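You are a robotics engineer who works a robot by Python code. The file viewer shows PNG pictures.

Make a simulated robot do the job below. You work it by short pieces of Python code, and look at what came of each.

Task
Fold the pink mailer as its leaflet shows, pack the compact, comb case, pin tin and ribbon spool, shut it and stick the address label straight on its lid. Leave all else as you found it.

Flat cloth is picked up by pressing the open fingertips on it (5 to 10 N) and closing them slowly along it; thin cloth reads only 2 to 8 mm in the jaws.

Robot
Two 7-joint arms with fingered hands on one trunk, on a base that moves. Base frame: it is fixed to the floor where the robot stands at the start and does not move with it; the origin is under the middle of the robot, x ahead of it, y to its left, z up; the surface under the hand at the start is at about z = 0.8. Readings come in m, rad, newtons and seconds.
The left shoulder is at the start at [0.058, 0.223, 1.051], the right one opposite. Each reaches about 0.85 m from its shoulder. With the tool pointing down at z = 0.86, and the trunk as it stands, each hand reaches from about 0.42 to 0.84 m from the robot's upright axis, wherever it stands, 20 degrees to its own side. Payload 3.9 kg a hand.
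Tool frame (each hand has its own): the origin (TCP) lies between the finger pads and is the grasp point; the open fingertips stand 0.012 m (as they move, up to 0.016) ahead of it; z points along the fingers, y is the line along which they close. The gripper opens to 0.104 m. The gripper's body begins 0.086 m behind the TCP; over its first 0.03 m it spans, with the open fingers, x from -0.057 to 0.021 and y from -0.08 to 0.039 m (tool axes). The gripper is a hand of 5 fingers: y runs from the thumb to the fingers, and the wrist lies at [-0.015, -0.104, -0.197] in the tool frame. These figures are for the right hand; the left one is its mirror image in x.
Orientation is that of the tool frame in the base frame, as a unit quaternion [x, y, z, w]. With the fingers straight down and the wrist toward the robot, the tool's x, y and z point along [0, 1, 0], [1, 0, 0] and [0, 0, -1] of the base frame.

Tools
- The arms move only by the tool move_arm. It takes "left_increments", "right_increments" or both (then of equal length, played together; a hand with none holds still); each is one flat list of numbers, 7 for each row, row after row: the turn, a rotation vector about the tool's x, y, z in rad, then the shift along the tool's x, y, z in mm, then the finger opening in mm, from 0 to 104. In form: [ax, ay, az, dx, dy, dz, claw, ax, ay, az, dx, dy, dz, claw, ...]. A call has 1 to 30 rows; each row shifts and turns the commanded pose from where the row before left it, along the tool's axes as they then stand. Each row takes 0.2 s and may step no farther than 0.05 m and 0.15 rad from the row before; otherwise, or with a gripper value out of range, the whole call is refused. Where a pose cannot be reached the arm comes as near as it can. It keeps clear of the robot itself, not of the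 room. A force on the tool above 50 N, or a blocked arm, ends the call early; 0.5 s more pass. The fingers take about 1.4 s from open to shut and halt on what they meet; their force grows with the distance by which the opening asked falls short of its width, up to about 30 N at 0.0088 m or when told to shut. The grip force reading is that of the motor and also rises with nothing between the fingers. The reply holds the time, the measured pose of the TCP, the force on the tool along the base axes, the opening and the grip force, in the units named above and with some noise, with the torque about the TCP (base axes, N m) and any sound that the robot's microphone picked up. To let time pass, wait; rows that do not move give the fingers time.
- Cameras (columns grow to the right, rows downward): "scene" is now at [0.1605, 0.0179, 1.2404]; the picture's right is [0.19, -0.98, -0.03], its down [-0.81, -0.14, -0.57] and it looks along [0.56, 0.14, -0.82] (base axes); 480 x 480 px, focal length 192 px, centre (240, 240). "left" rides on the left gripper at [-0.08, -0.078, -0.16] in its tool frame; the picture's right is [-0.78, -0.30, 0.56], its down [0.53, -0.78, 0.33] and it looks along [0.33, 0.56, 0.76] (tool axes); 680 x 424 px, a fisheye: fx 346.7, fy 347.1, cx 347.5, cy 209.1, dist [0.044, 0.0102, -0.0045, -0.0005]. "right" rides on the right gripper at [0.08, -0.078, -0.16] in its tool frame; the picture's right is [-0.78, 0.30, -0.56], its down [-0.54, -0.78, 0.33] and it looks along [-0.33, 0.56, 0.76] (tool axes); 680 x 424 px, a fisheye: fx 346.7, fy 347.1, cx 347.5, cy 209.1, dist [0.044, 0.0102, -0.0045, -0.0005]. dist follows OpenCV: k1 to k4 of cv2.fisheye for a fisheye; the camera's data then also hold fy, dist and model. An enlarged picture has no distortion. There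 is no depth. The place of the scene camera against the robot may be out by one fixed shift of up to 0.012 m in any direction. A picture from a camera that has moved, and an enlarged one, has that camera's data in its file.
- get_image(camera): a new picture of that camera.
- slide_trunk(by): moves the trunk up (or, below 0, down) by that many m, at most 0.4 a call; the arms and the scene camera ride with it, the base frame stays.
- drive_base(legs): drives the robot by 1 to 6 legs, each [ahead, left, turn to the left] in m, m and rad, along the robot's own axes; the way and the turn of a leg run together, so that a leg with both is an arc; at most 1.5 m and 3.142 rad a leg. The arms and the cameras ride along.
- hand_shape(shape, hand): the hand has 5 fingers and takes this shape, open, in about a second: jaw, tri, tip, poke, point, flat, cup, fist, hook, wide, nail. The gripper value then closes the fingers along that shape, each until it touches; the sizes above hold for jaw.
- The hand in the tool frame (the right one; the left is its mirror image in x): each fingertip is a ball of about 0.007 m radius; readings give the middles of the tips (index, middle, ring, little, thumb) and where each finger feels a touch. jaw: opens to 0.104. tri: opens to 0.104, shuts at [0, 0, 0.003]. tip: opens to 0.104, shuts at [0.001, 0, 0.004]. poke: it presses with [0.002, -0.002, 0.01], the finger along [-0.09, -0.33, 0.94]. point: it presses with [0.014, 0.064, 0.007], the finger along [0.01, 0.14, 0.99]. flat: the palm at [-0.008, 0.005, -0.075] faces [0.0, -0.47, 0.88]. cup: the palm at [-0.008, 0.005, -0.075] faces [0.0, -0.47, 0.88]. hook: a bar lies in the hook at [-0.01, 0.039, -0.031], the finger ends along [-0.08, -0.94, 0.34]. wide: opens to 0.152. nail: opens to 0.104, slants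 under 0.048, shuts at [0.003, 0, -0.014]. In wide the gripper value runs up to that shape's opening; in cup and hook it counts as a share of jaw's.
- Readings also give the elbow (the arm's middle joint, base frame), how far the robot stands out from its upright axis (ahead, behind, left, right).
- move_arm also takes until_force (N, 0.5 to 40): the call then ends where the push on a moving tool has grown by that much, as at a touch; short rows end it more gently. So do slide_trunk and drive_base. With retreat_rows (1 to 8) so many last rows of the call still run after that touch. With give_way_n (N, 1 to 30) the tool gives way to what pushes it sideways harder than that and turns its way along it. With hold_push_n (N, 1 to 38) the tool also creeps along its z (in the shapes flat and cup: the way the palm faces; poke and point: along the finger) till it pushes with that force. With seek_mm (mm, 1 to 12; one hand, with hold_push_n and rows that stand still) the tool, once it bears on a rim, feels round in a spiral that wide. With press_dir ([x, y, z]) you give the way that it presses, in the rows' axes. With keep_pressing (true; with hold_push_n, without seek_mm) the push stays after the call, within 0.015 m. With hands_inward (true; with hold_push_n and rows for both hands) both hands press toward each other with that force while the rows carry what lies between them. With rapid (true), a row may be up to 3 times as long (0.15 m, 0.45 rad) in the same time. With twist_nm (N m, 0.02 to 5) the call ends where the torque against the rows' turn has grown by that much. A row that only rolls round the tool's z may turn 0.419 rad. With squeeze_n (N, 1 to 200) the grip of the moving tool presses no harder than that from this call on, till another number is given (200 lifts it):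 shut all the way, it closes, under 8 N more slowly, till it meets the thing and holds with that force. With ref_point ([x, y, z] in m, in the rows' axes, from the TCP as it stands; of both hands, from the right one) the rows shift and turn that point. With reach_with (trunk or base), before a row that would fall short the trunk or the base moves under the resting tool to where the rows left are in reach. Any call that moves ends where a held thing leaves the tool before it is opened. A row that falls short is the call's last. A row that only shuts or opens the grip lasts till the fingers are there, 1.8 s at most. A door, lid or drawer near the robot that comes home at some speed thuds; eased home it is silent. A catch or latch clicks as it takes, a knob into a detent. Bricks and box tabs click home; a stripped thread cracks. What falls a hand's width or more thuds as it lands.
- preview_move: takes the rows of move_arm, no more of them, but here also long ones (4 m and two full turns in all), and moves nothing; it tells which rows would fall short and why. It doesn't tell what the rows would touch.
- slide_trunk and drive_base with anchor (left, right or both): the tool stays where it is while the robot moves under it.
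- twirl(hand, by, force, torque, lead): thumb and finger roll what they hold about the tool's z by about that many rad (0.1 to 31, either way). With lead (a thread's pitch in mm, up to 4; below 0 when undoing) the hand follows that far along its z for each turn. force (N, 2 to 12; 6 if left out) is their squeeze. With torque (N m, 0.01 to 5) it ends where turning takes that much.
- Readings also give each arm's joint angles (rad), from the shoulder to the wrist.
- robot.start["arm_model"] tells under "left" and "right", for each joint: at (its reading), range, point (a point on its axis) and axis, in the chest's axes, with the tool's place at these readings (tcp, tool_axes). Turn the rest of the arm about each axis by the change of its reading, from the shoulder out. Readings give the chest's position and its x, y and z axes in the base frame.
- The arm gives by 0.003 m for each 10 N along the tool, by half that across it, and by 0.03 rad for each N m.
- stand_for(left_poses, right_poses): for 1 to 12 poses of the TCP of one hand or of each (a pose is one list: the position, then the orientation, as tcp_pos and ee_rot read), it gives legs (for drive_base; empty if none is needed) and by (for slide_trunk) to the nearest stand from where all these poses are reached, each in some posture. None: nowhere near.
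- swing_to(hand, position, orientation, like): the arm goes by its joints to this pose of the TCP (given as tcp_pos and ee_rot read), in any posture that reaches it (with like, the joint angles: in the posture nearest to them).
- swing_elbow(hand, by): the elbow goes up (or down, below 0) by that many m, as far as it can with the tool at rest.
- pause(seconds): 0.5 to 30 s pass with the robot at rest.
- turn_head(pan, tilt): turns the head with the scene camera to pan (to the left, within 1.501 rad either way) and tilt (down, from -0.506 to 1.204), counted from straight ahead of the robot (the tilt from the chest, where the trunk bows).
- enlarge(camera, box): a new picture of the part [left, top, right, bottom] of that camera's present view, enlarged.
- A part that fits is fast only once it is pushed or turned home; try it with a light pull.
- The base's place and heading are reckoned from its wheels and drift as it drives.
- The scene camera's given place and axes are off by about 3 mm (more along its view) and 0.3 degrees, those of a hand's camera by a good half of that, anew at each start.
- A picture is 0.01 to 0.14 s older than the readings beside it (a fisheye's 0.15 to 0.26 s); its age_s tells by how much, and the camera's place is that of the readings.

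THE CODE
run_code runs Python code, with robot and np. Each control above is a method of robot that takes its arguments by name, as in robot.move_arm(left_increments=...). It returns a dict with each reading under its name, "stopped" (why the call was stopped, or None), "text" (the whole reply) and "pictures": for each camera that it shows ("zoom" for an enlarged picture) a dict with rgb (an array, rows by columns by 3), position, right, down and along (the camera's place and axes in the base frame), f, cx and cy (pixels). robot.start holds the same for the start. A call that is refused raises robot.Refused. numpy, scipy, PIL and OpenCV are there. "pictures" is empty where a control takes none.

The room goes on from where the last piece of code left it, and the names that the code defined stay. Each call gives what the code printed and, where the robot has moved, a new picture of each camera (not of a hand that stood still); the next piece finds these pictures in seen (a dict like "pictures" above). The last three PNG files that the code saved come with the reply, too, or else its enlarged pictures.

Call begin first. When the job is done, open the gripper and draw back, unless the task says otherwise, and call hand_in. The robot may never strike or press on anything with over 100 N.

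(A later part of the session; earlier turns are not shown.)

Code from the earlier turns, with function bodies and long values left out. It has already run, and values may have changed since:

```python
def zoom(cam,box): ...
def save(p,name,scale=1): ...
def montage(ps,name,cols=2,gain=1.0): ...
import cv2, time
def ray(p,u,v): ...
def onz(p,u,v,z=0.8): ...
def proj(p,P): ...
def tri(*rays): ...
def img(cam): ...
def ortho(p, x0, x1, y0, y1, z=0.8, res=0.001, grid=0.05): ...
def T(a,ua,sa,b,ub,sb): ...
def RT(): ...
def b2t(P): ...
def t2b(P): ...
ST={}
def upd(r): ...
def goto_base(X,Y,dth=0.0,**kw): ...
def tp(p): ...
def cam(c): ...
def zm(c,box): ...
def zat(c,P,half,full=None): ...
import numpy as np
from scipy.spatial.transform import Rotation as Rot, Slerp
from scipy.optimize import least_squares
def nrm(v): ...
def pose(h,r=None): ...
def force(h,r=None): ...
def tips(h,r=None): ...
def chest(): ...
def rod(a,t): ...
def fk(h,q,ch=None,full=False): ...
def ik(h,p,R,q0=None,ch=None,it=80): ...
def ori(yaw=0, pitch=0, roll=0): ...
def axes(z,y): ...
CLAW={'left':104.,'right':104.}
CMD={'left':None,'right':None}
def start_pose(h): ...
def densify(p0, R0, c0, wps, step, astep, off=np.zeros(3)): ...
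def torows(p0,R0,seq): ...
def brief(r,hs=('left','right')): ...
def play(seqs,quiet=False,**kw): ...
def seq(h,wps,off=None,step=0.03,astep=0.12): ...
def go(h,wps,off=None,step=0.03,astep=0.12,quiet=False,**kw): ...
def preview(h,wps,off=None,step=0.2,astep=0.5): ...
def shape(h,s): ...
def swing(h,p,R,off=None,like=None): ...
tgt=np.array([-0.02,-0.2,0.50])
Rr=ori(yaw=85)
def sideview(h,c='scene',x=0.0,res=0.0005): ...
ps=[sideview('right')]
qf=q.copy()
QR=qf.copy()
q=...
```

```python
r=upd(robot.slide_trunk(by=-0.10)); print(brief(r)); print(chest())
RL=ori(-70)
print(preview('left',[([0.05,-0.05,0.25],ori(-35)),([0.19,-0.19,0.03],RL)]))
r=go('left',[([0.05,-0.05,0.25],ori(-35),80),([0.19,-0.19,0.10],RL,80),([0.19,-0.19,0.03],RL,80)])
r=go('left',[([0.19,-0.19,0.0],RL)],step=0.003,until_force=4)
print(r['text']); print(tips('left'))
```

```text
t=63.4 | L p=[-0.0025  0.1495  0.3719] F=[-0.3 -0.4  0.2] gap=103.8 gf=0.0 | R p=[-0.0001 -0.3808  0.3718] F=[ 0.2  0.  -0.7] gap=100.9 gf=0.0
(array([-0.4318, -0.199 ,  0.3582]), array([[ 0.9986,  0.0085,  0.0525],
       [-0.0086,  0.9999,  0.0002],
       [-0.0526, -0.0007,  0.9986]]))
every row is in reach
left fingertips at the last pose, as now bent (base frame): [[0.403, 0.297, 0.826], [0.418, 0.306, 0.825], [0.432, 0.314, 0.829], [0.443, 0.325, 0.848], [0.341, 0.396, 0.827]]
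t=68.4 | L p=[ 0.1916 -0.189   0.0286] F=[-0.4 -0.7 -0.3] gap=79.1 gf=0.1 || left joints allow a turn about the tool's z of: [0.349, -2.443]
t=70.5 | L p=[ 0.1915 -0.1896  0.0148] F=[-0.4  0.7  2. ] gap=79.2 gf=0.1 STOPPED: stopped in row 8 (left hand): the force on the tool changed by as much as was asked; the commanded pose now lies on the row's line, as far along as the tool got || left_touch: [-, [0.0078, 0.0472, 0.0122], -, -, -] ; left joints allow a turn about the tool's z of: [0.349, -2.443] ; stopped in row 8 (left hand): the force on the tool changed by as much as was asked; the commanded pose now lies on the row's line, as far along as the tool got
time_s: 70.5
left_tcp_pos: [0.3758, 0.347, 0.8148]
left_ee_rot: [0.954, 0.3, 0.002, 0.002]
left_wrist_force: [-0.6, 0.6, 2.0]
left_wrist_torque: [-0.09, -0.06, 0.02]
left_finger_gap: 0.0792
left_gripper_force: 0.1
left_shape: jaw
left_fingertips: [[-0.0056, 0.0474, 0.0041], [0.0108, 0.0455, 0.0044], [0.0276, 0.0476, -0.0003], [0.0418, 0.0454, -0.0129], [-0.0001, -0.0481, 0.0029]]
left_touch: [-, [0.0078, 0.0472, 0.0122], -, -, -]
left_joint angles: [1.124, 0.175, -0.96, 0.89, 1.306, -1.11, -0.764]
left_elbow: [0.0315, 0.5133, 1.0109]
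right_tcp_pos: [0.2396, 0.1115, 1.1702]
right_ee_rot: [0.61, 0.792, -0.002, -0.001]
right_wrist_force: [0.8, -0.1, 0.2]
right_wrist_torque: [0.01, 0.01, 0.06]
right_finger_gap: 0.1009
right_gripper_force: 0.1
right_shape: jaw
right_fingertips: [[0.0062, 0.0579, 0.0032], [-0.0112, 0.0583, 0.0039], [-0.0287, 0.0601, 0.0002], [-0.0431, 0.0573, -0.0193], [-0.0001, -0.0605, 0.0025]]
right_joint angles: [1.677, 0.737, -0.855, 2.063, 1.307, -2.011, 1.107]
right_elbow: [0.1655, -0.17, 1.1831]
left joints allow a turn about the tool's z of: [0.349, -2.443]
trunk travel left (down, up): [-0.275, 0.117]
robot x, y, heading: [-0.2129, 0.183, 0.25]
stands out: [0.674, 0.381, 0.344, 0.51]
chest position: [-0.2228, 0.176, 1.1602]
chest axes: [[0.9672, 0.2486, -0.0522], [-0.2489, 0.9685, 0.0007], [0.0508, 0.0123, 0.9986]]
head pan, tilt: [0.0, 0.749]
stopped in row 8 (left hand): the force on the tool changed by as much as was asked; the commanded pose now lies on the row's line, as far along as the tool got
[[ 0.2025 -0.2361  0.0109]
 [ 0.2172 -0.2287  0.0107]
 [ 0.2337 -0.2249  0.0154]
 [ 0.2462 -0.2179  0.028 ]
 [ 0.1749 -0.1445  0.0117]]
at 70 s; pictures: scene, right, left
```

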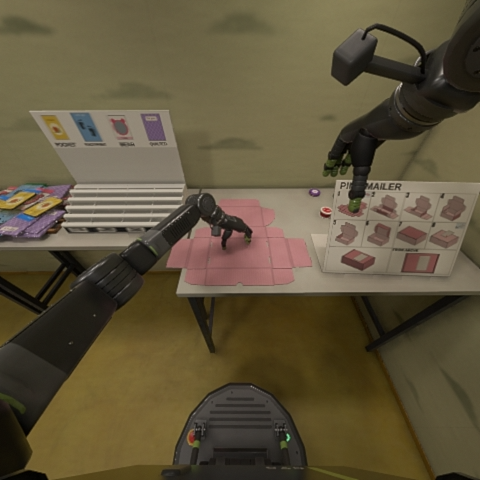

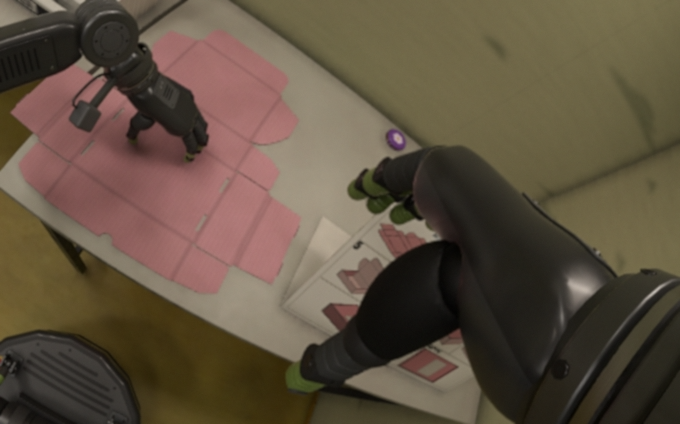

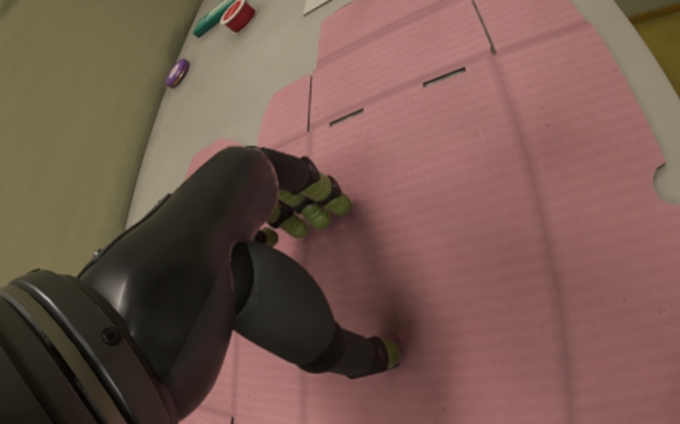

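```python
def rel(h,d,c=None,R=None,**kw):
    p,R0=start_pose(h); return go(h,[(p+np.array(d),R0 if R is None else R,c)],**kw)
def still(h,n=3,**kw):
    p,R0=start_pose(h); return play({h:[(p,R0,CLAW[h])]*n},**kw)
r=rel('left',[0,0,-0.002]); r=still('left')
r=rel('left',[-0.03,0,0],step=0.005)
r=rel('left',[-0.03,0,0],step=0.005)
r=still('left')
Z=zat('right',[0.2,-0.2,0],170)
save(ortho(Z,-0.1,0.5,-0.53,0.12,z=0.002,res=0.0008),'a.png')
```

```text
t=70.9 | L p=[ 0.1914 -0.1895  0.0147] F=[-0.2  1.2  5. ] gap=79.3 gf=0.0 || left_touch: [-, [0.0081, 0.0477, 0.0117], -, -, -] ; left joints allow a turn about the tool's z of: [0.349, -2.443]
t=71.6 | L p=[ 0.1911 -0.1894  0.0144] F=[-1.6  1.   4.8] gap=79.3 gf=0.0 || left_mean force: [-1.29, 0.59, 3.77] ; left_touch: [-, [0.008, 0.0482, 0.0124], -, -, -] ; right_mean force: [-0.22, 0.09, -0.28] ; left joints allow a turn about the tool's z of: [0.349, -2.443]
t=73.3 | L p=[ 0.162  -0.1897  0.0138] F=[ 2.1 -0.3  4. ] gap=79.8 gf=0.1 || left_touch: [-, [0.0075, 0.049, 0.0116], -, -, [-0.0038, -0.0537, 0.0113]] ; left joints allow a turn about the tool's z of: [0.698, -2.618]
t=75.0 | L p=[ 0.1319 -0.1872  0.015 ] F=[1.  0.9 3.5] gap=79.4 gf=0.1 || left_touch: [-, [0.0082, 0.0463, 0.0118], -, -, -] ; left joints allow a turn about the tool's z of: [0.873, -2.793]
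t=75.9 | L p=[ 0.1316 -0.1873  0.015 ] F=[0.4 1.4 4.2] gap=79.4 gf=0.1 || left_mean force: [0.45, 0.87, 3.73] ; left_touch: [-, [0.0074, 0.047, 0.0122], -, -, -] ; right_mean force: [0.16, -0.1, 0.1] ; left joints allow a turn about the tool's z of: [0.873, -2.793]
at 76 s; pictures: scene, left, a.png
```

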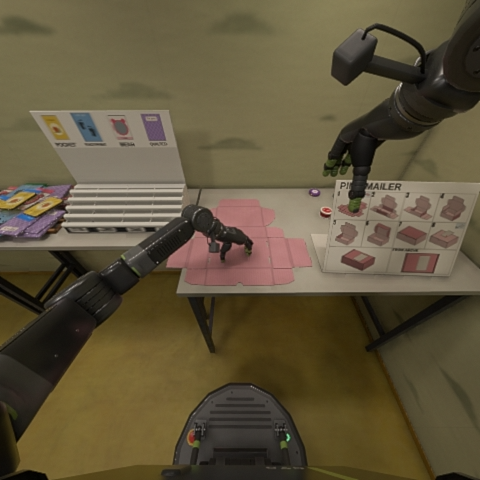

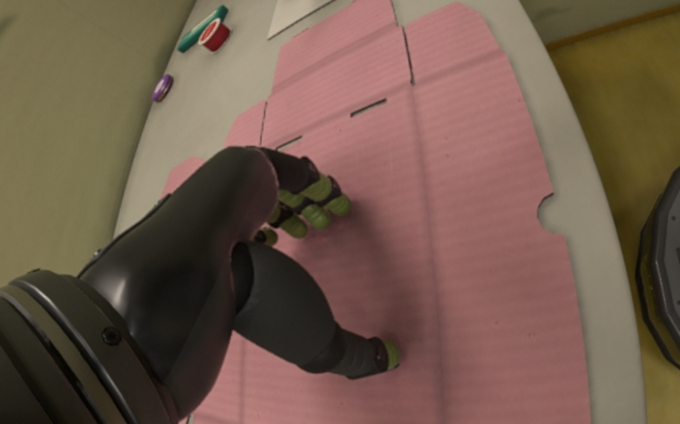

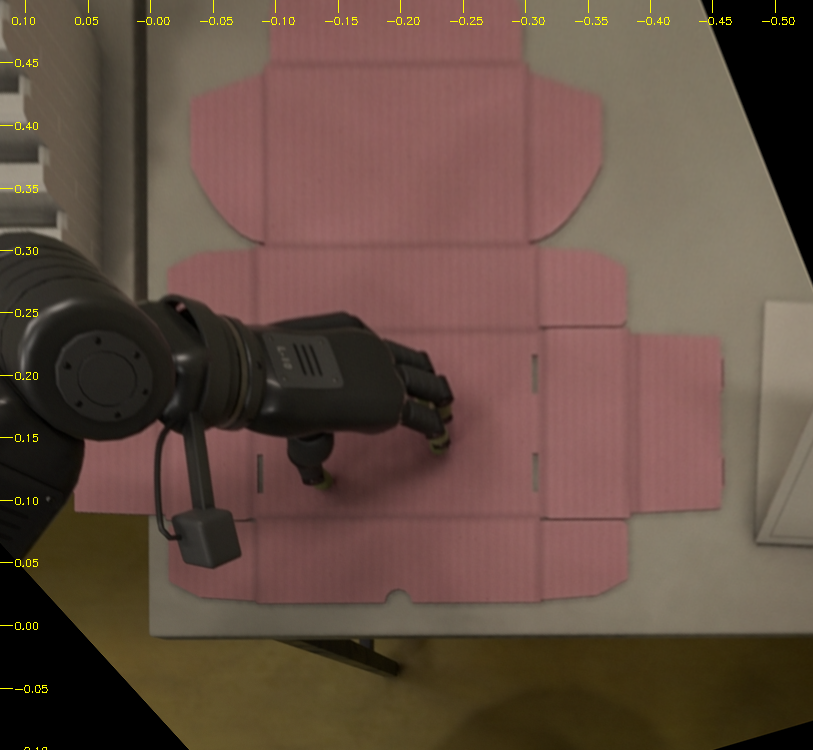

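```python
r=rel('left',[0,0,0.012],quiet=True)
r=go('left',[([0.195,-0.19,0.028],RL)],quiet=True)
r=go('left',[([0.195,-0.19,0.0105],RL)],step=0.003)
r=still('left')
for i in range(4):
    p,R=pose('left')
    r=rel('left',[-0.008,0,0],step=0.002)
Z=zat('right',[0.2,-0.2,0],170)
save(ortho(Z,-0.1,0.5,-0.53,0.12,z=0.002,res=0.0008),'a.png')
```

```text
off target left [-0.     -0.0001  0.0045] 0.009
t=79.2 | L p=[ 0.195  -0.1901  0.015 ] F=[-0.   0.3  5.8] gap=79.1 gf=0.1 || left_touch: [-, [0.008, 0.0471, 0.012], -, -, [-0.0036, -0.053, 0.011]] ; left joints allow a turn about the tool's z of: [0.349, -2.269]
t=79.8 | L p=[ 0.1953 -0.1901  0.0151] F=[-1.7 -0.2  7.1] gap=79.0 gf=0.1 || left_mean force: [-0.85, -0.07, 6.9] ; left_touch: [-, [0.0085, 0.0467, 0.0127], -, -, [-0.0024, -0.0533, 0.0111]] ; right_mean force: [0.16, 0.01, 0.08] ; left joints allow a turn about the tool's z of: [0.349, -2.269]
t=81.1 | L p=[ 0.1867 -0.1914  0.0135] F=[3.3 0.6 7.7] gap=80.6 gf=0.0 || left_touch: [-, [0.0078, 0.0501, 0.0115], -, -, [-0.0032, -0.0538, 0.0107]] ; left joints allow a turn about the tool's z of: [0.349, -2.443]
t=82.4 | L p=[ 0.1791 -0.1914  0.0149] F=[ 2.9 -0.7  8.3] gap=81.1 gf=0.1 || left_touch: [-, [0.0078, 0.0489, 0.0122], -, -, [-0.0044, -0.0541, 0.0112]] ; left joints allow a turn about the tool's z of: [0.524, -2.443]
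t=83.7 | L p=[ 0.1712 -0.1917  0.0156] F=[ 2.2 -1.   8.6] gap=77.7 gf=1.8 || left_touch: [-, [0.007, 0.0455, 0.0122], -, -, [0.0003, -0.0449, 0.0124]] ; left joints allow a turn about the tool's z of: [0.524, -2.443]
t=85.0 | L p=[ 0.164  -0.1911  0.0143] F=[ 2.2 -0.8  7.8] gap=78.0 gf=0.4 || left_touch: [-, [0.0079, 0.0474, 0.012], -, -, [-0.0018, -0.0519, 0.011]] ; left joints allow a turn about the tool's z of: [0.698, -2.618]
at 85 s; pictures: scene, left, a.png
```

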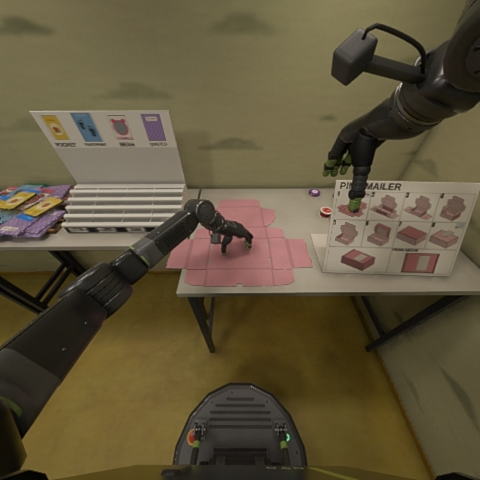

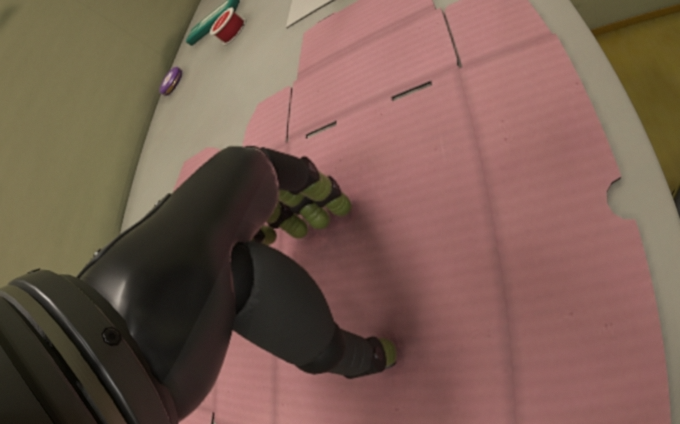

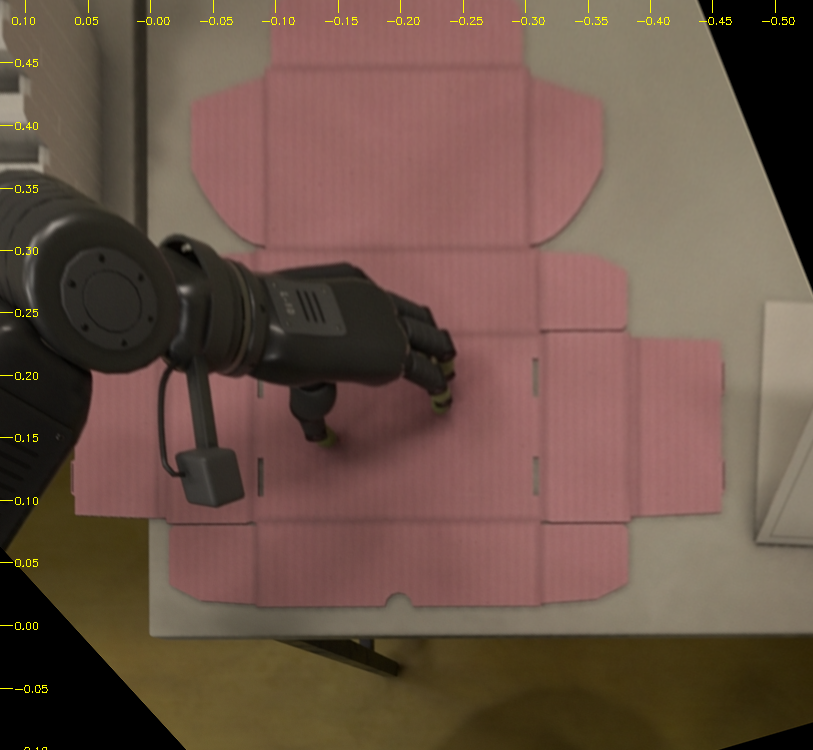

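```python
def brief(r,hs=('left','right')):
    s='t=%.1f'%r['time_s']
    for h in hs:
        p,R=pose(h,r); s+=' | %s p=%s F=%s gap=%.1f gf=%.1f'%(h[0].upper(),np.round(p,4),np.round(np.array(r.get(h+'_mean force',r[h+'_wrist_force']))@RT(),1),1000*r[h+'_finger_gap'],r[h+'_gripper_force'])
        if r.get(h+'_touch') is not None:
            try:
                s+=' touch:'+','.join('%s%s'%(n,np.round(p+R@np.array(t),3)) for n,t in zip('IMRLT',r[h+'_touch']) if t is not None and not isinstance(t,str) and len(t)==3)
            except Exception as e: s+=' touch:'+str(r[h+'_touch'])
    std=('time_s','left_','right_','trunk travel','robot x','stands out','chest ','head pan','left joints allow','right joints allow','stopped in')
    ex=[l for l in r['text'].split('\n') if l.strip() and not l.startswith(std)]
    if r['stopped']: s+=' STOPPED: '+str(r['stopped'])[:110]
    if ex: s+=' || '+' ; '.join(ex)
    return s
print(r.get('left_touch'))
r=rel('left',[0,0,0.08])
r=go('left',[([0.1,-0.03,0.15],ori(-20))])
shape('left','point'); shape('right','point'); upd(robot.pause(seconds=0.5))
IDX={h:np.array(ST[h+'_fingertips'][0]) for h in('left','right')}; print(IDX)
def both(wl,wr,offl=None,offr=None,step=0.03,astep=0.12,quiet=False,**kw):
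    a=seq('left',wl,offl,step,astep); b=seq('right',wr,offr,step,astep)
    return play({'left':a,'right':b},quiet,**kw)
RL=ori(-10,10); RR=ori(10,10)
for h,P,R in(('left',[0.312,-0.05,0.008],RL),('right',[0.312,-0.35,0.008],RR)):
    print(ik(h,np.array(P)-R@IDX[h],R)[:3], ik(h,np.array(P)-R@IDX[h],R)[3][[3,5]])
r=both([([0.315,-0.05,0.04],RL)],[([0.15,-0.33,0.25],RR),([0.315,-0.35,0.10],RR),([0.315,-0.35,0.04],RR)],IDX['left'],IDX['right'])
print(tips('left')[0],tips('right')[0])
save(zat('scene',[0.25,-0.2,0.05],80),'a.png',2)
```

```text
[None, [0.0079, 0.0474, 0.012], None, None, [-0.0018, -0.0519, 0.011]]
  off target left [-0.0006  0.0024 -0.0032] 0.009
t=86.4 | L p=[ 0.1634 -0.1887  0.0911] F=[ 0.2  0.  -0.7] gap=79.4 gf=0.1
  off target left [-0.0039 -0.0029  0.0018] 0.004
t=89.1 | L p=[ 0.0961 -0.0329  0.1518] F=[-0.2  0.6  0. ] gap=79.4 gf=0.0
{'left': array([-0.0141,  0.063 ,  0.0002]), 'right': array([ 0.0144,  0.0633, -0.0003])}
(array([ 0.9326,  0.453 , -0.8981,  1.1878,  0.5531, -0.8413,  0.4706]), np.float64(3.736476005414992e-16), 0.8544252574331194) [[-0.1494  0.1501  0.1766]
 [ 0.121   0.0133  0.1735]]
(array([ 0.8398,  0.3301, -0.6462,  1.1649,  0.4517, -0.9067,  0.2875]), np.float64(4.145409291752673e-16), 0.7315147520984195) [[-0.1618 -0.52    0.1486]
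 [ 0.1208 -0.4135  0.1729]]
t=97.2 | L p=[ 0.2569 -0.0227  0.0269] F=[-0.2 -0.6 -0.4] gap=95.9 gf=0.1 | R p=[ 0.2551 -0.3751  0.026 ] F=[ 0.8 -0.1  0.1] gap=0.0 gf=0.1
[ 0.3155 -0.0476  0.0374] [ 0.3139 -0.35    0.0371]
at 97 s; pictures: scene, right, left, a.png
```

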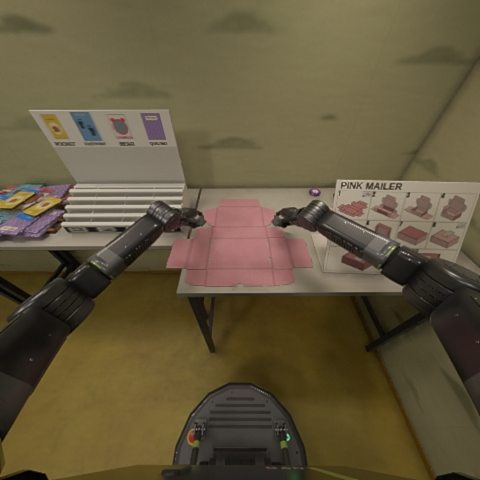

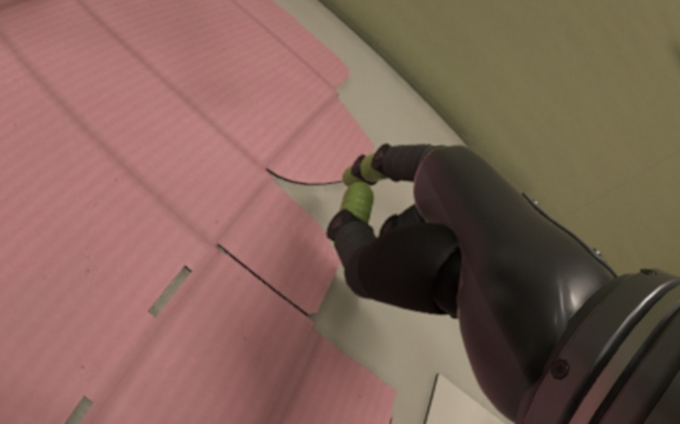

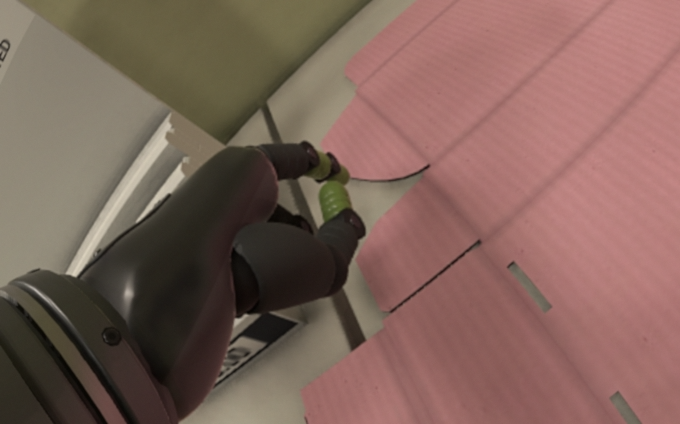

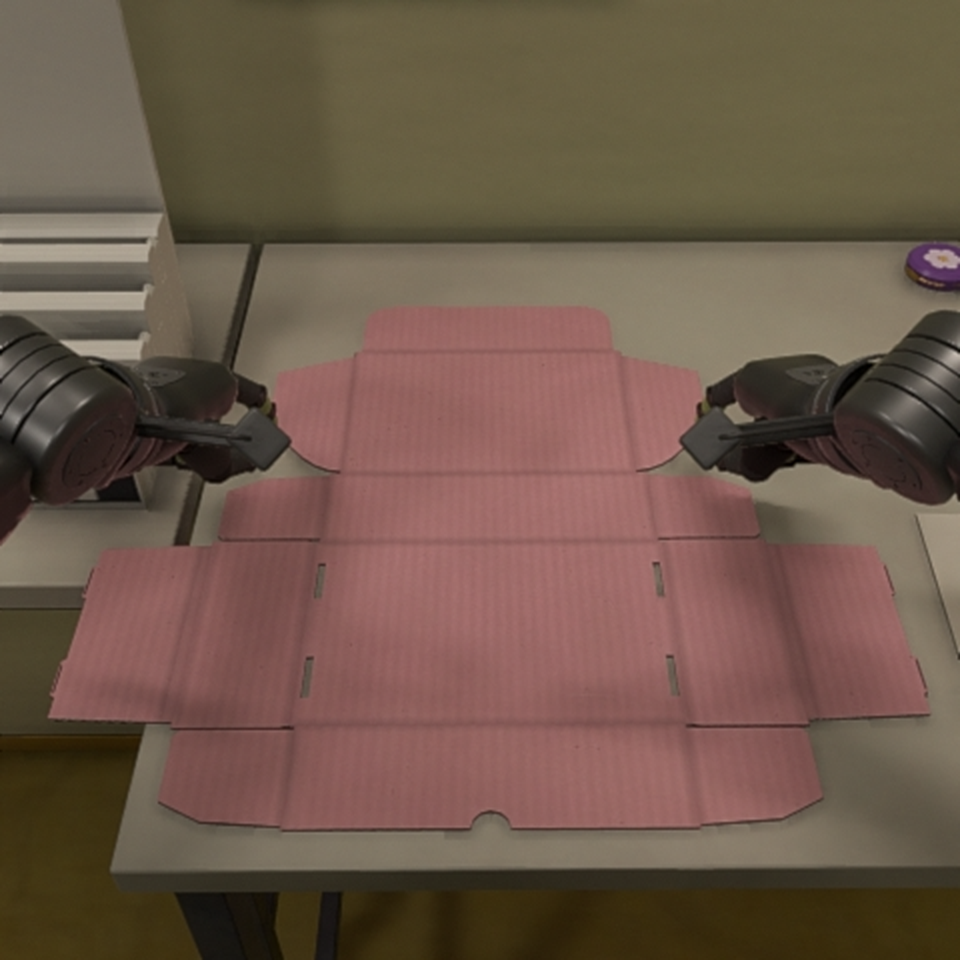

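```python
def play(seqs,quiet=False,keep=None,**kw):
    n=max(len(s) for s in seqs.values())
    for h in seqs: seqs[h]=list(seqs[h])+[seqs[h][-1]]*(n-len(seqs[h]))
    for i in range(0,n,30):
        a={}
        for h,s in seqs.items():
            p0,R0=start_pose(h); a[h+'_increments']=torows(p0,R0,s[i:i+30])
        r=upd(robot.move_arm(**a,**kw))
        for h,s in seqs.items():
            e=s[i:i+30][-1]; CLAW[h]=e[2]
            dp=np.linalg.norm(pose(h)[0]-e[0]); da=np.linalg.norm(Rot.from_matrix(pose(h)[1].T@e[1]).as_rotvec())
            odd=r['stopped'] or 'hold_push_n' in kw or 'give_way_n' in kw or 'out of reach' in r['text']
            loaded=np.linalg.norm(force(h))>2.0
            CMD[h]=(e[0],e[1]) if (not odd and (loaded if keep is None else keep)) else None
            if (dp>0.004 or da>0.03) and not r['stopped'] and 'hold_push_n' not in kw: print('  off target',h,np.round(pose(h)[0]-e[0],4),round(da,3))
        if r['stopped']: break
    if not quiet or r['stopped'] or 'out of reach' in r['text']: print(brief(r,list(seqs)))
    return r
def tipp(h,i=0): return tips(h)[i]
for h,Y in(('left',-0.053),('right',-0.347)):
    R=RL if h=='left' else RR
    go(h,[([0.313,Y,0.018],R)],IDX[h],quiet=True)
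    go(h,[([0.313,Y,0.0],R)],IDX[h],step=0.002,until_force=2.5)
    print(tipp(h))
ps=[zat(h,tipp(h),70) for h in('left','right')]
montage(ps,'a.png',2,1.3)
```

```text
t=100.2 | L p=[ 0.2543 -0.0291 -0.0066] F=[-0.  -0.1  1.7] gap=0.0 gf=0.0 touch:I[ 0.314 -0.054 -0.   ] STOPPED: stopped in row 9 (left hand): the force on the tool changed by as much as was asked; the commanded pose now li
[ 0.3129 -0.0539  0.0044]
t=103.4 | R p=[ 0.255  -0.371  -0.0072] F=[ 0.7 -1.7  1.3] gap=96.0 gf=0.1 touch:I[ 0.313 -0.347 -0.001] STOPPED: stopped in row 10 (right hand): the force on the tool changed by as much as was asked; the commanded pose now 
[ 0.3137 -0.347   0.0057]
at 103 s; pictures: scene, right, left, a.png
```

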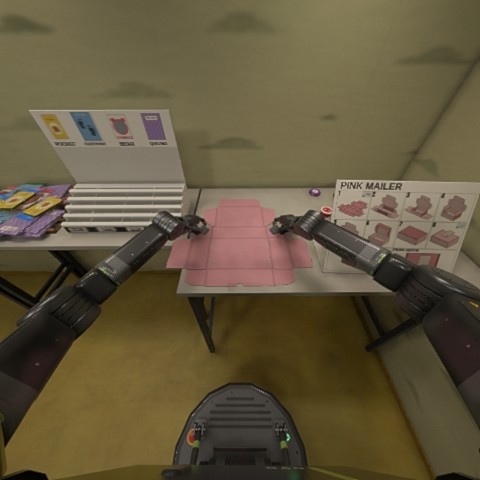

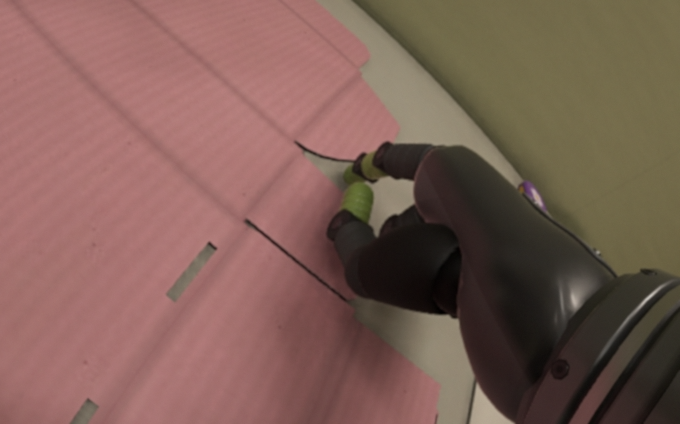

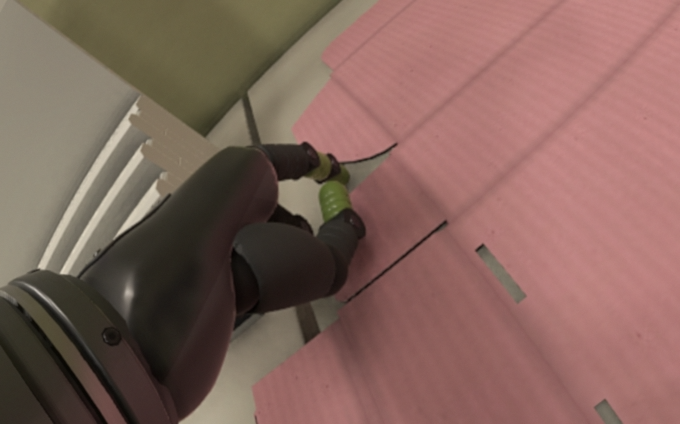

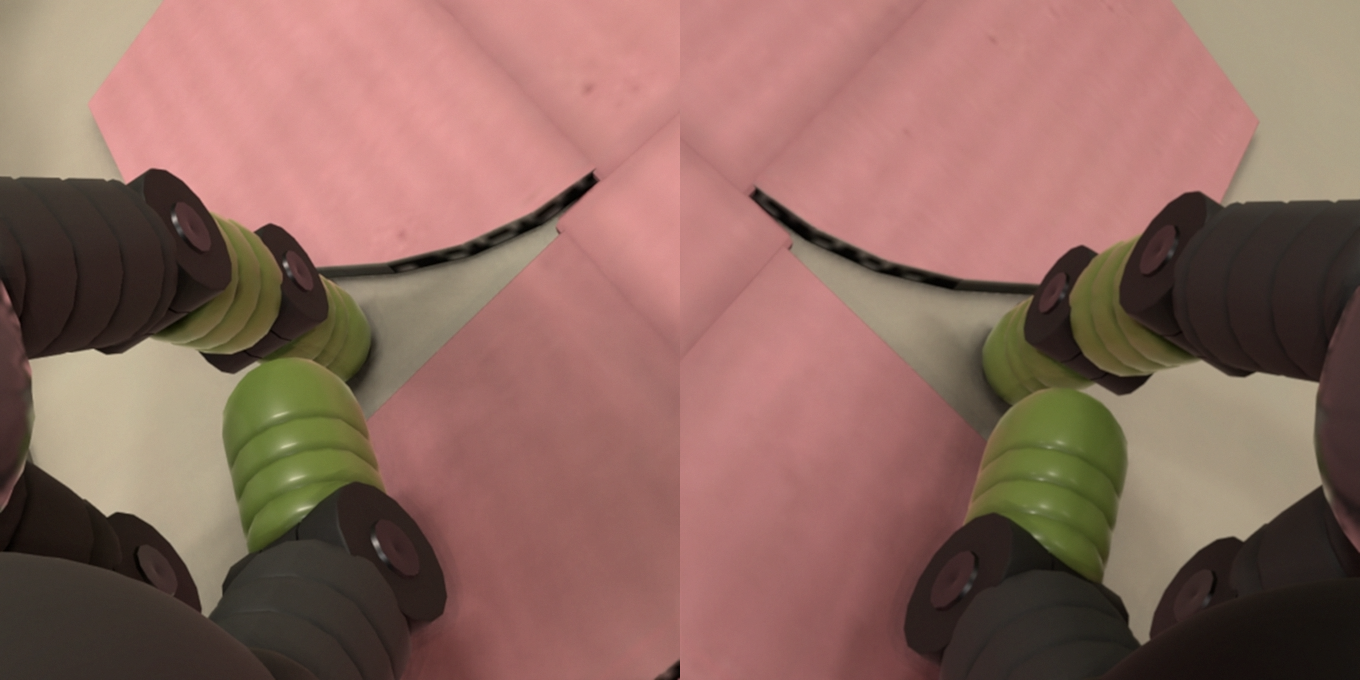

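```python
r=both([([0.311,-0.058,0.0046],RL),([0.25,-0.058,0.0046],RL)],[([0.311,-0.342,0.0052],RR),([0.25,-0.342,0.0052],RR)],IDX['left'],IDX['right'],step=0.005)
print(tipp('left'),tipp('right'))
Z=zat('scene',[0.15,-0.2,0],90)
save(ortho(Z,-0.15,0.5,-0.53,0.15,z=0.003,res=0.0008),'a.png')
```

```text
t=106.7 | L p=[ 0.1921 -0.0316 -0.006 ] F=[1.9 0.1 2.3] gap=96.4 gf=0.1 touch:I[ 0.248 -0.057  0.   ] | R p=[ 0.1891 -0.368  -0.0034] F=[-0.9 -0.5  1.3] gap=96.0 gf=0.1 touch:I[ 0.245 -0.345  0.001]
[ 0.2497 -0.0558  0.0052] [ 0.2457 -0.3457  0.0058]
at 107 s; pictures: scene, right, left, a.png
```

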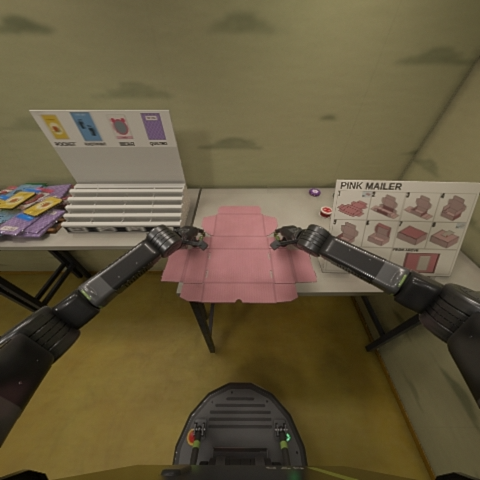

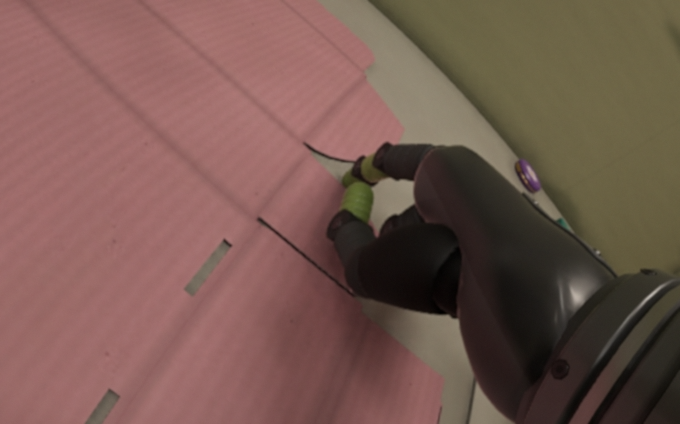

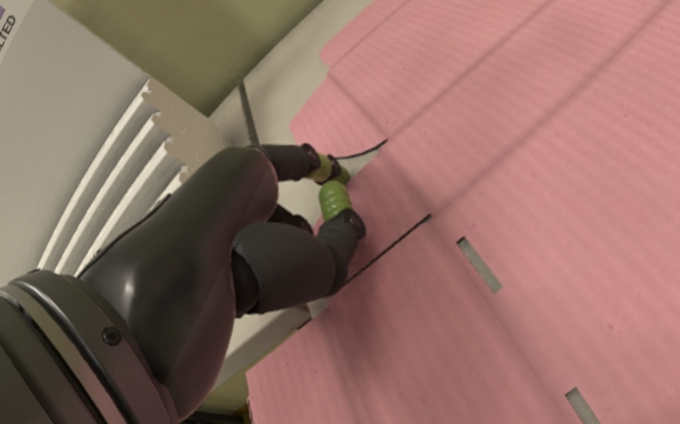

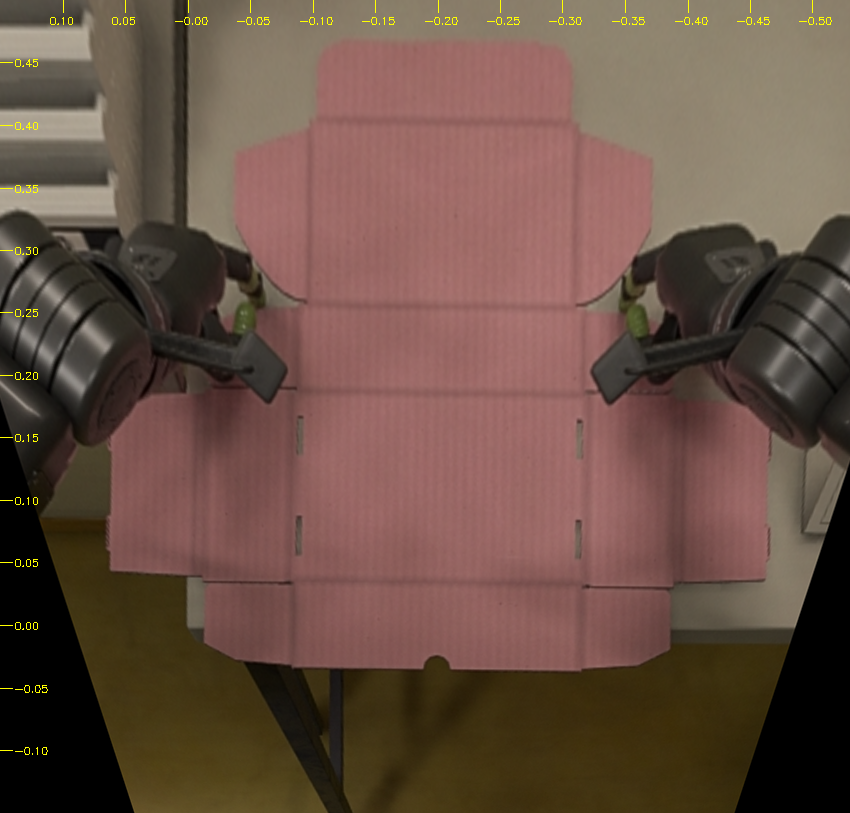

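```python
r=both([([0.188,-0.058,0.0046],RL),([0.186,-0.005,0.0046],RL)],[([0.190,-0.341,0.0052],RR),([0.188,-0.285,0.0052],RR)],IDX['left'],IDX['right'],step=0.005)
print(tipp('left'),tipp('right'))
Z=zat('scene',[0.1,-0.2,0],100)
save(ortho(Z,-0.15,0.5,-0.53,0.15,z=0.003,res=0.0008),'a.png')
```

```text
t=112.1 | L p=[ 0.1273  0.0199 -0.0052] F=[ 1.4 -1.4  0.9] gap=0.0 gf=0.0 touch:I[ 0.187 -0.005 -0.001] | R p=[ 0.1291 -0.3109 -0.0053] F=[-0.5 -1.5  3.1] gap=0.1 gf=0.0 touch:I[ 0.188 -0.285  0.003]
[ 0.1858 -0.005   0.0053] [ 0.1895 -0.2861  0.0063]
at 112 s; pictures: scene, right, left, a.png
```

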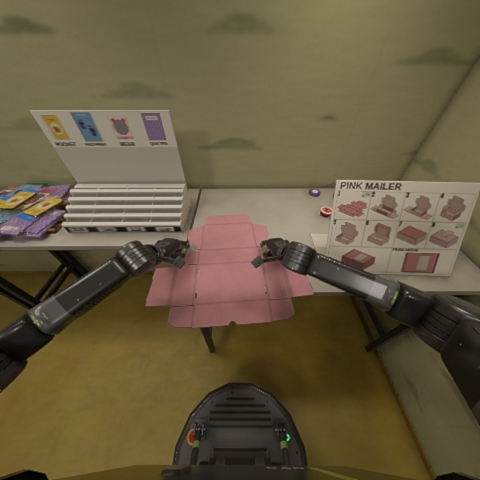

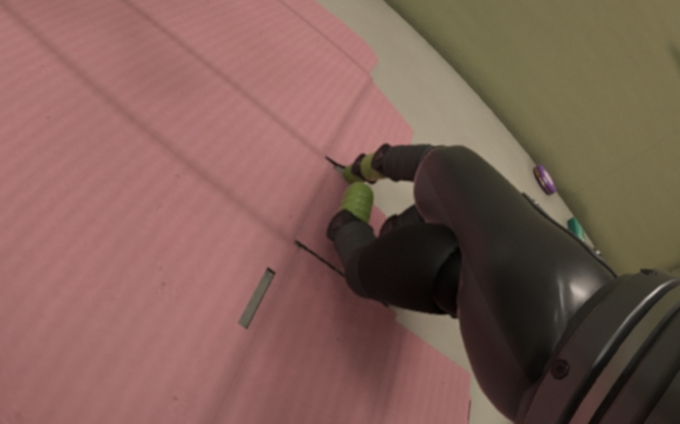

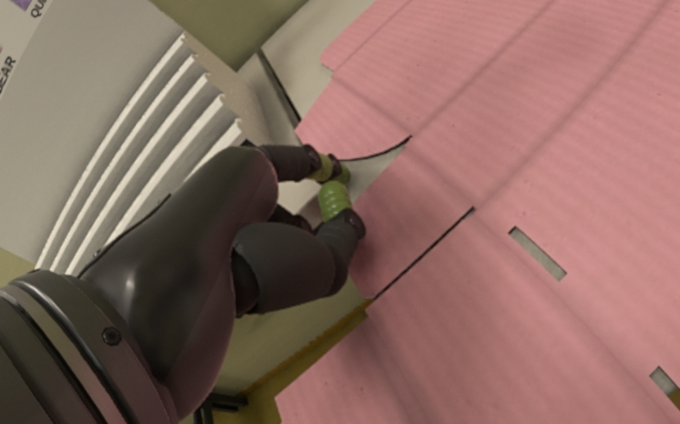

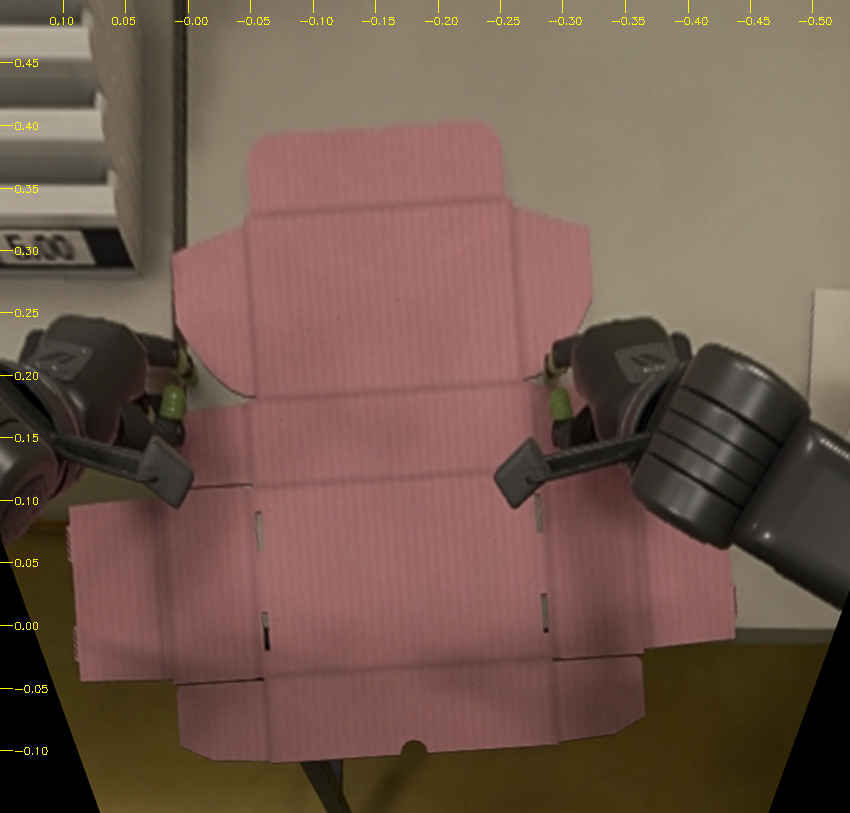

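```python
MODEL=r'''
HU,HV=0.075,0.117; HF,HB,HS,HT,HI=0.0675,0.0686,0.0685,0.0078,0.066; LL,LV,TK=0.1456,0.105,0.0616; EV=0.1138
def Tm(R=np.eye(3),t=(0,0,0)):
    M=np.eye(4); M[:3,:3]=R; M[:3,3]=t; return M
def Rz(d): return Rot.from_euler('z',d,degrees=True).as_matrix()
def Ry(d): return Rot.from_euler('y',d,degrees=True).as_matrix()
def Rx(d): return Rot.from_euler('x',d,degrees=True).as_matrix()
# each panel: local x runs out from its crease, local z is the inside face's normal
def hinge(t,yaw,ang): return Tm(Rz(yaw)@Ry(-ang),t)
def earpoly(s): return [(0,s*0.002-s*0.033),(0.068,s*0.002-s*0.033),(0.07,s*0.004-s*0.033),(0.07,s*0.052-s*0.033),(0.046,s*0.064-s*0.033),(0,s*0.0655-s*0.033)]
def dustpoly(s): return [(0,s*0.002),(0.012,s*0.005),(0.028,s*0.017),(0.045,s*0.038),(0.06,s*0.065),(0.06,s*0.118),(0,s*0.138)]
ANG0=dict(F=0,B=0,L=0,T=0,DL=0,DR=0,EFL=0,EFR=0,EBL=0,EBR=0,SL=0,SR=0,TL=0,TR=0,IL=0,IR=0)
BOX=dict(x=0.035,y=-0.168,z=0.002,yaw=3.0,pitch=0.,roll=0.,**ANG0)
def panels(b=None):
    b=b or BOX; P={}
    M=Tm(Rz(b['yaw'])@Ry(b['pitch'])@Rx(b['roll']),(b['x'],b['y'],b['z']))
    P['floor']=(M,[(-HU,-HV),(HU,-HV),(HU,HV),(-HU,HV)])
    F=M@hinge((-HU,0,0),180,b['F']); P['F']=(F,[(0,-EV),(HF,-EV),(HF,-0.01),(HF-0.01,0),(HF,0.01),(HF,EV),(0,EV)])
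    B=M@hinge((HU,0,0),0,b['B']); P['B']=(B,[(0,-EV),(HB,-EV),(HB,EV),(0,EV)])
    P['EFL']=(F@hinge((0.033,-EV,0),-90,b['EFL']),earpoly(1)); P['EFR']=(F@hinge((0.033,EV,0),90,b['EFR']),earpoly(-1))
    P['EBL']=(B@hinge((0.033,EV,0),90,b['EBL']),earpoly(-1)); P['EBR']=(B@hinge((0.033,-EV,0),-90,b['EBR']),earpoly(1))
    L=B@hinge((HB,0,0),0,b['L']); P['L']=(L,[(0,-LV),(LL,-LV),(LL,LV),(0,LV)])
    P['T']=(L@hinge((LL,0,0),0,b['T']),[(0,-0.101),(TK-0.018,-0.101),(TK-0.005,-0.096),(TK,-0.083),(TK,0.083),(TK-0.005,0.096),(TK-0.018,0.101),(0,0.101)])
    P['DL']=(L@hinge((0,LV,0),90,b['DL']),dustpoly(-1)); P['DR']=(L@hinge((0,-LV,0),-90,b['DR']),dustpoly(1))
    for n,s in(('L',1),('R',-1)):
        S=M@hinge((0,s*HV,0),90*s,b['S'+n]); P['S'+n]=(S,[(0,-0.0765),(HS,-0.0765),(HS,0.0765),(0,0.0765)])
        Tt=S@hinge((HS,0,0),0,b['T'+n]); P['T'+n]=(Tt,[(0,-0.072),(HT,-0.072),(HT,0.072),(0,0.072)])
        I=Tt@hinge((HT,0,0),0,b['I'+n]); P['I'+n]=(I,[(0,-0.072),(HI,-0.069),(HI,-0.053),(HI+.003,-0.052),(HI+.003,-0.028),(HI,-0.027),(HI,0.027),(HI+.003,0.028),(HI+.003,0.052),(HI,0.053),(HI,0.069),(0,0.072)])
    return P
def ppt(name,x,y,z=0,b=None): return (panels(b)[name][0]@np.array([x,y,z,1]))[:3]
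def bpt(u,v,w=0,b=None): return ppt('floor',u,v,w,b)
def poly3(M,pl): return np.array([(M@np.array([x,y,0,1]))[:3] for x,y in pl])
SOFF=np.zeros(3)
def draw(p,b=None,scale=1,gain=1.3,only=None,pts=None):
    im=np.clip(p['rgb'].astype(float)*gain,0,255).astype(np.uint8)
    if scale!=1: im=cv2.resize(im,None,fx=scale,fy=scale,interpolation=cv2.INTER_CUBIC)
    im=np.ascontiguousarray(im); ov=im.copy()
    for n,(M,pl) in panels(b).items():
        if only is not None and n not in only: continue
        Q=poly3(M,pl); Q=np.concatenate([np.linspace(Q[i],Q[(i+1)%len(Q)],6) for i in range(len(Q))])
        uv=(proj(p,Q)+0.5)*scale-0.5
        cv2.polylines(ov,[np.round(np.clip(uv,-3000,3000)*16).astype(np.int32)],True,(0,255,255),1,cv2.LINE_AA,4)
    im=cv2.addWeighted(ov,0.65,im,0.35,0)
    if pts is not None:
        for uv in (proj(p,pts)+0.5)*scale-0.5: cv2.circle(im,tuple(int(x) for x in np.clip(uv,-3000,3000)),3,(255,255,0),1)
    return im
def fit(obs,keys,b=None):
    # obs: (picture, panel, (x,y), (u,v))
    b=b or BOX; sc=np.array([0.001 if k in 'xyz' else 1. for k in keys])
    def f(v):
        c=dict(b); c.update({k:b[k]+v[i]*sc[i] for i,k in enumerate(keys)}); P=panels(c); e=[]
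        for p,n,xy,uv in obs:
            Q=(P[n][0]@np.array([xy[0],xy[1],0,1]))[:3]; o,d=ray(p,*uv); w=Q-o; e+=list(1000*(w-d*(w@d)))
        return np.r_[e,0.01*v]
    s=least_squares(f,np.zeros(len(keys))); b.update({k:float(b[k]+s.x[i]*sc[i]) for i,k in enumerate(keys)})
    print({k:round(b[k],4 if k in 'xyz' else 1) for k in keys},'res mm',np.round(np.linalg.norm(s.fun[:3*len(obs)].reshape(-1,3),axis=1),1))
'''
exec(MODEL)
r=both([([0.186,-0.005,0.06],RL),([0.08,0.04,0.22],ori(-10,0))],[([0.188,-0.285,0.06],RR),([0.08,-0.34,0.22],ori(10,0))],IDX['left'],IDX['right'])
V={c:zat(c,[0.07,-0.17,0],h) for c,h in(('scene',95),('left',212),('right',212))}
for n,c in zip('abc',V): save(draw(V[c],scale=960/V[c]['rgb'].shape[0]),n+'.png')
```

```text
off target right [ 0.0044 -0.0021  0.0026] 0.008
t=114.5 | L p=[0.0213 0.0649 0.2177] F=[ 1.  -0.2 -0.3] gap=96.0 gf=0.1 | R p=[ 0.0246 -0.3673  0.2223] F=[-0.4  0.1 -0.9] gap=0.1 gf=0.0
at 115 s; pictures: scene, right, left, a.png, b.png, c.png
```

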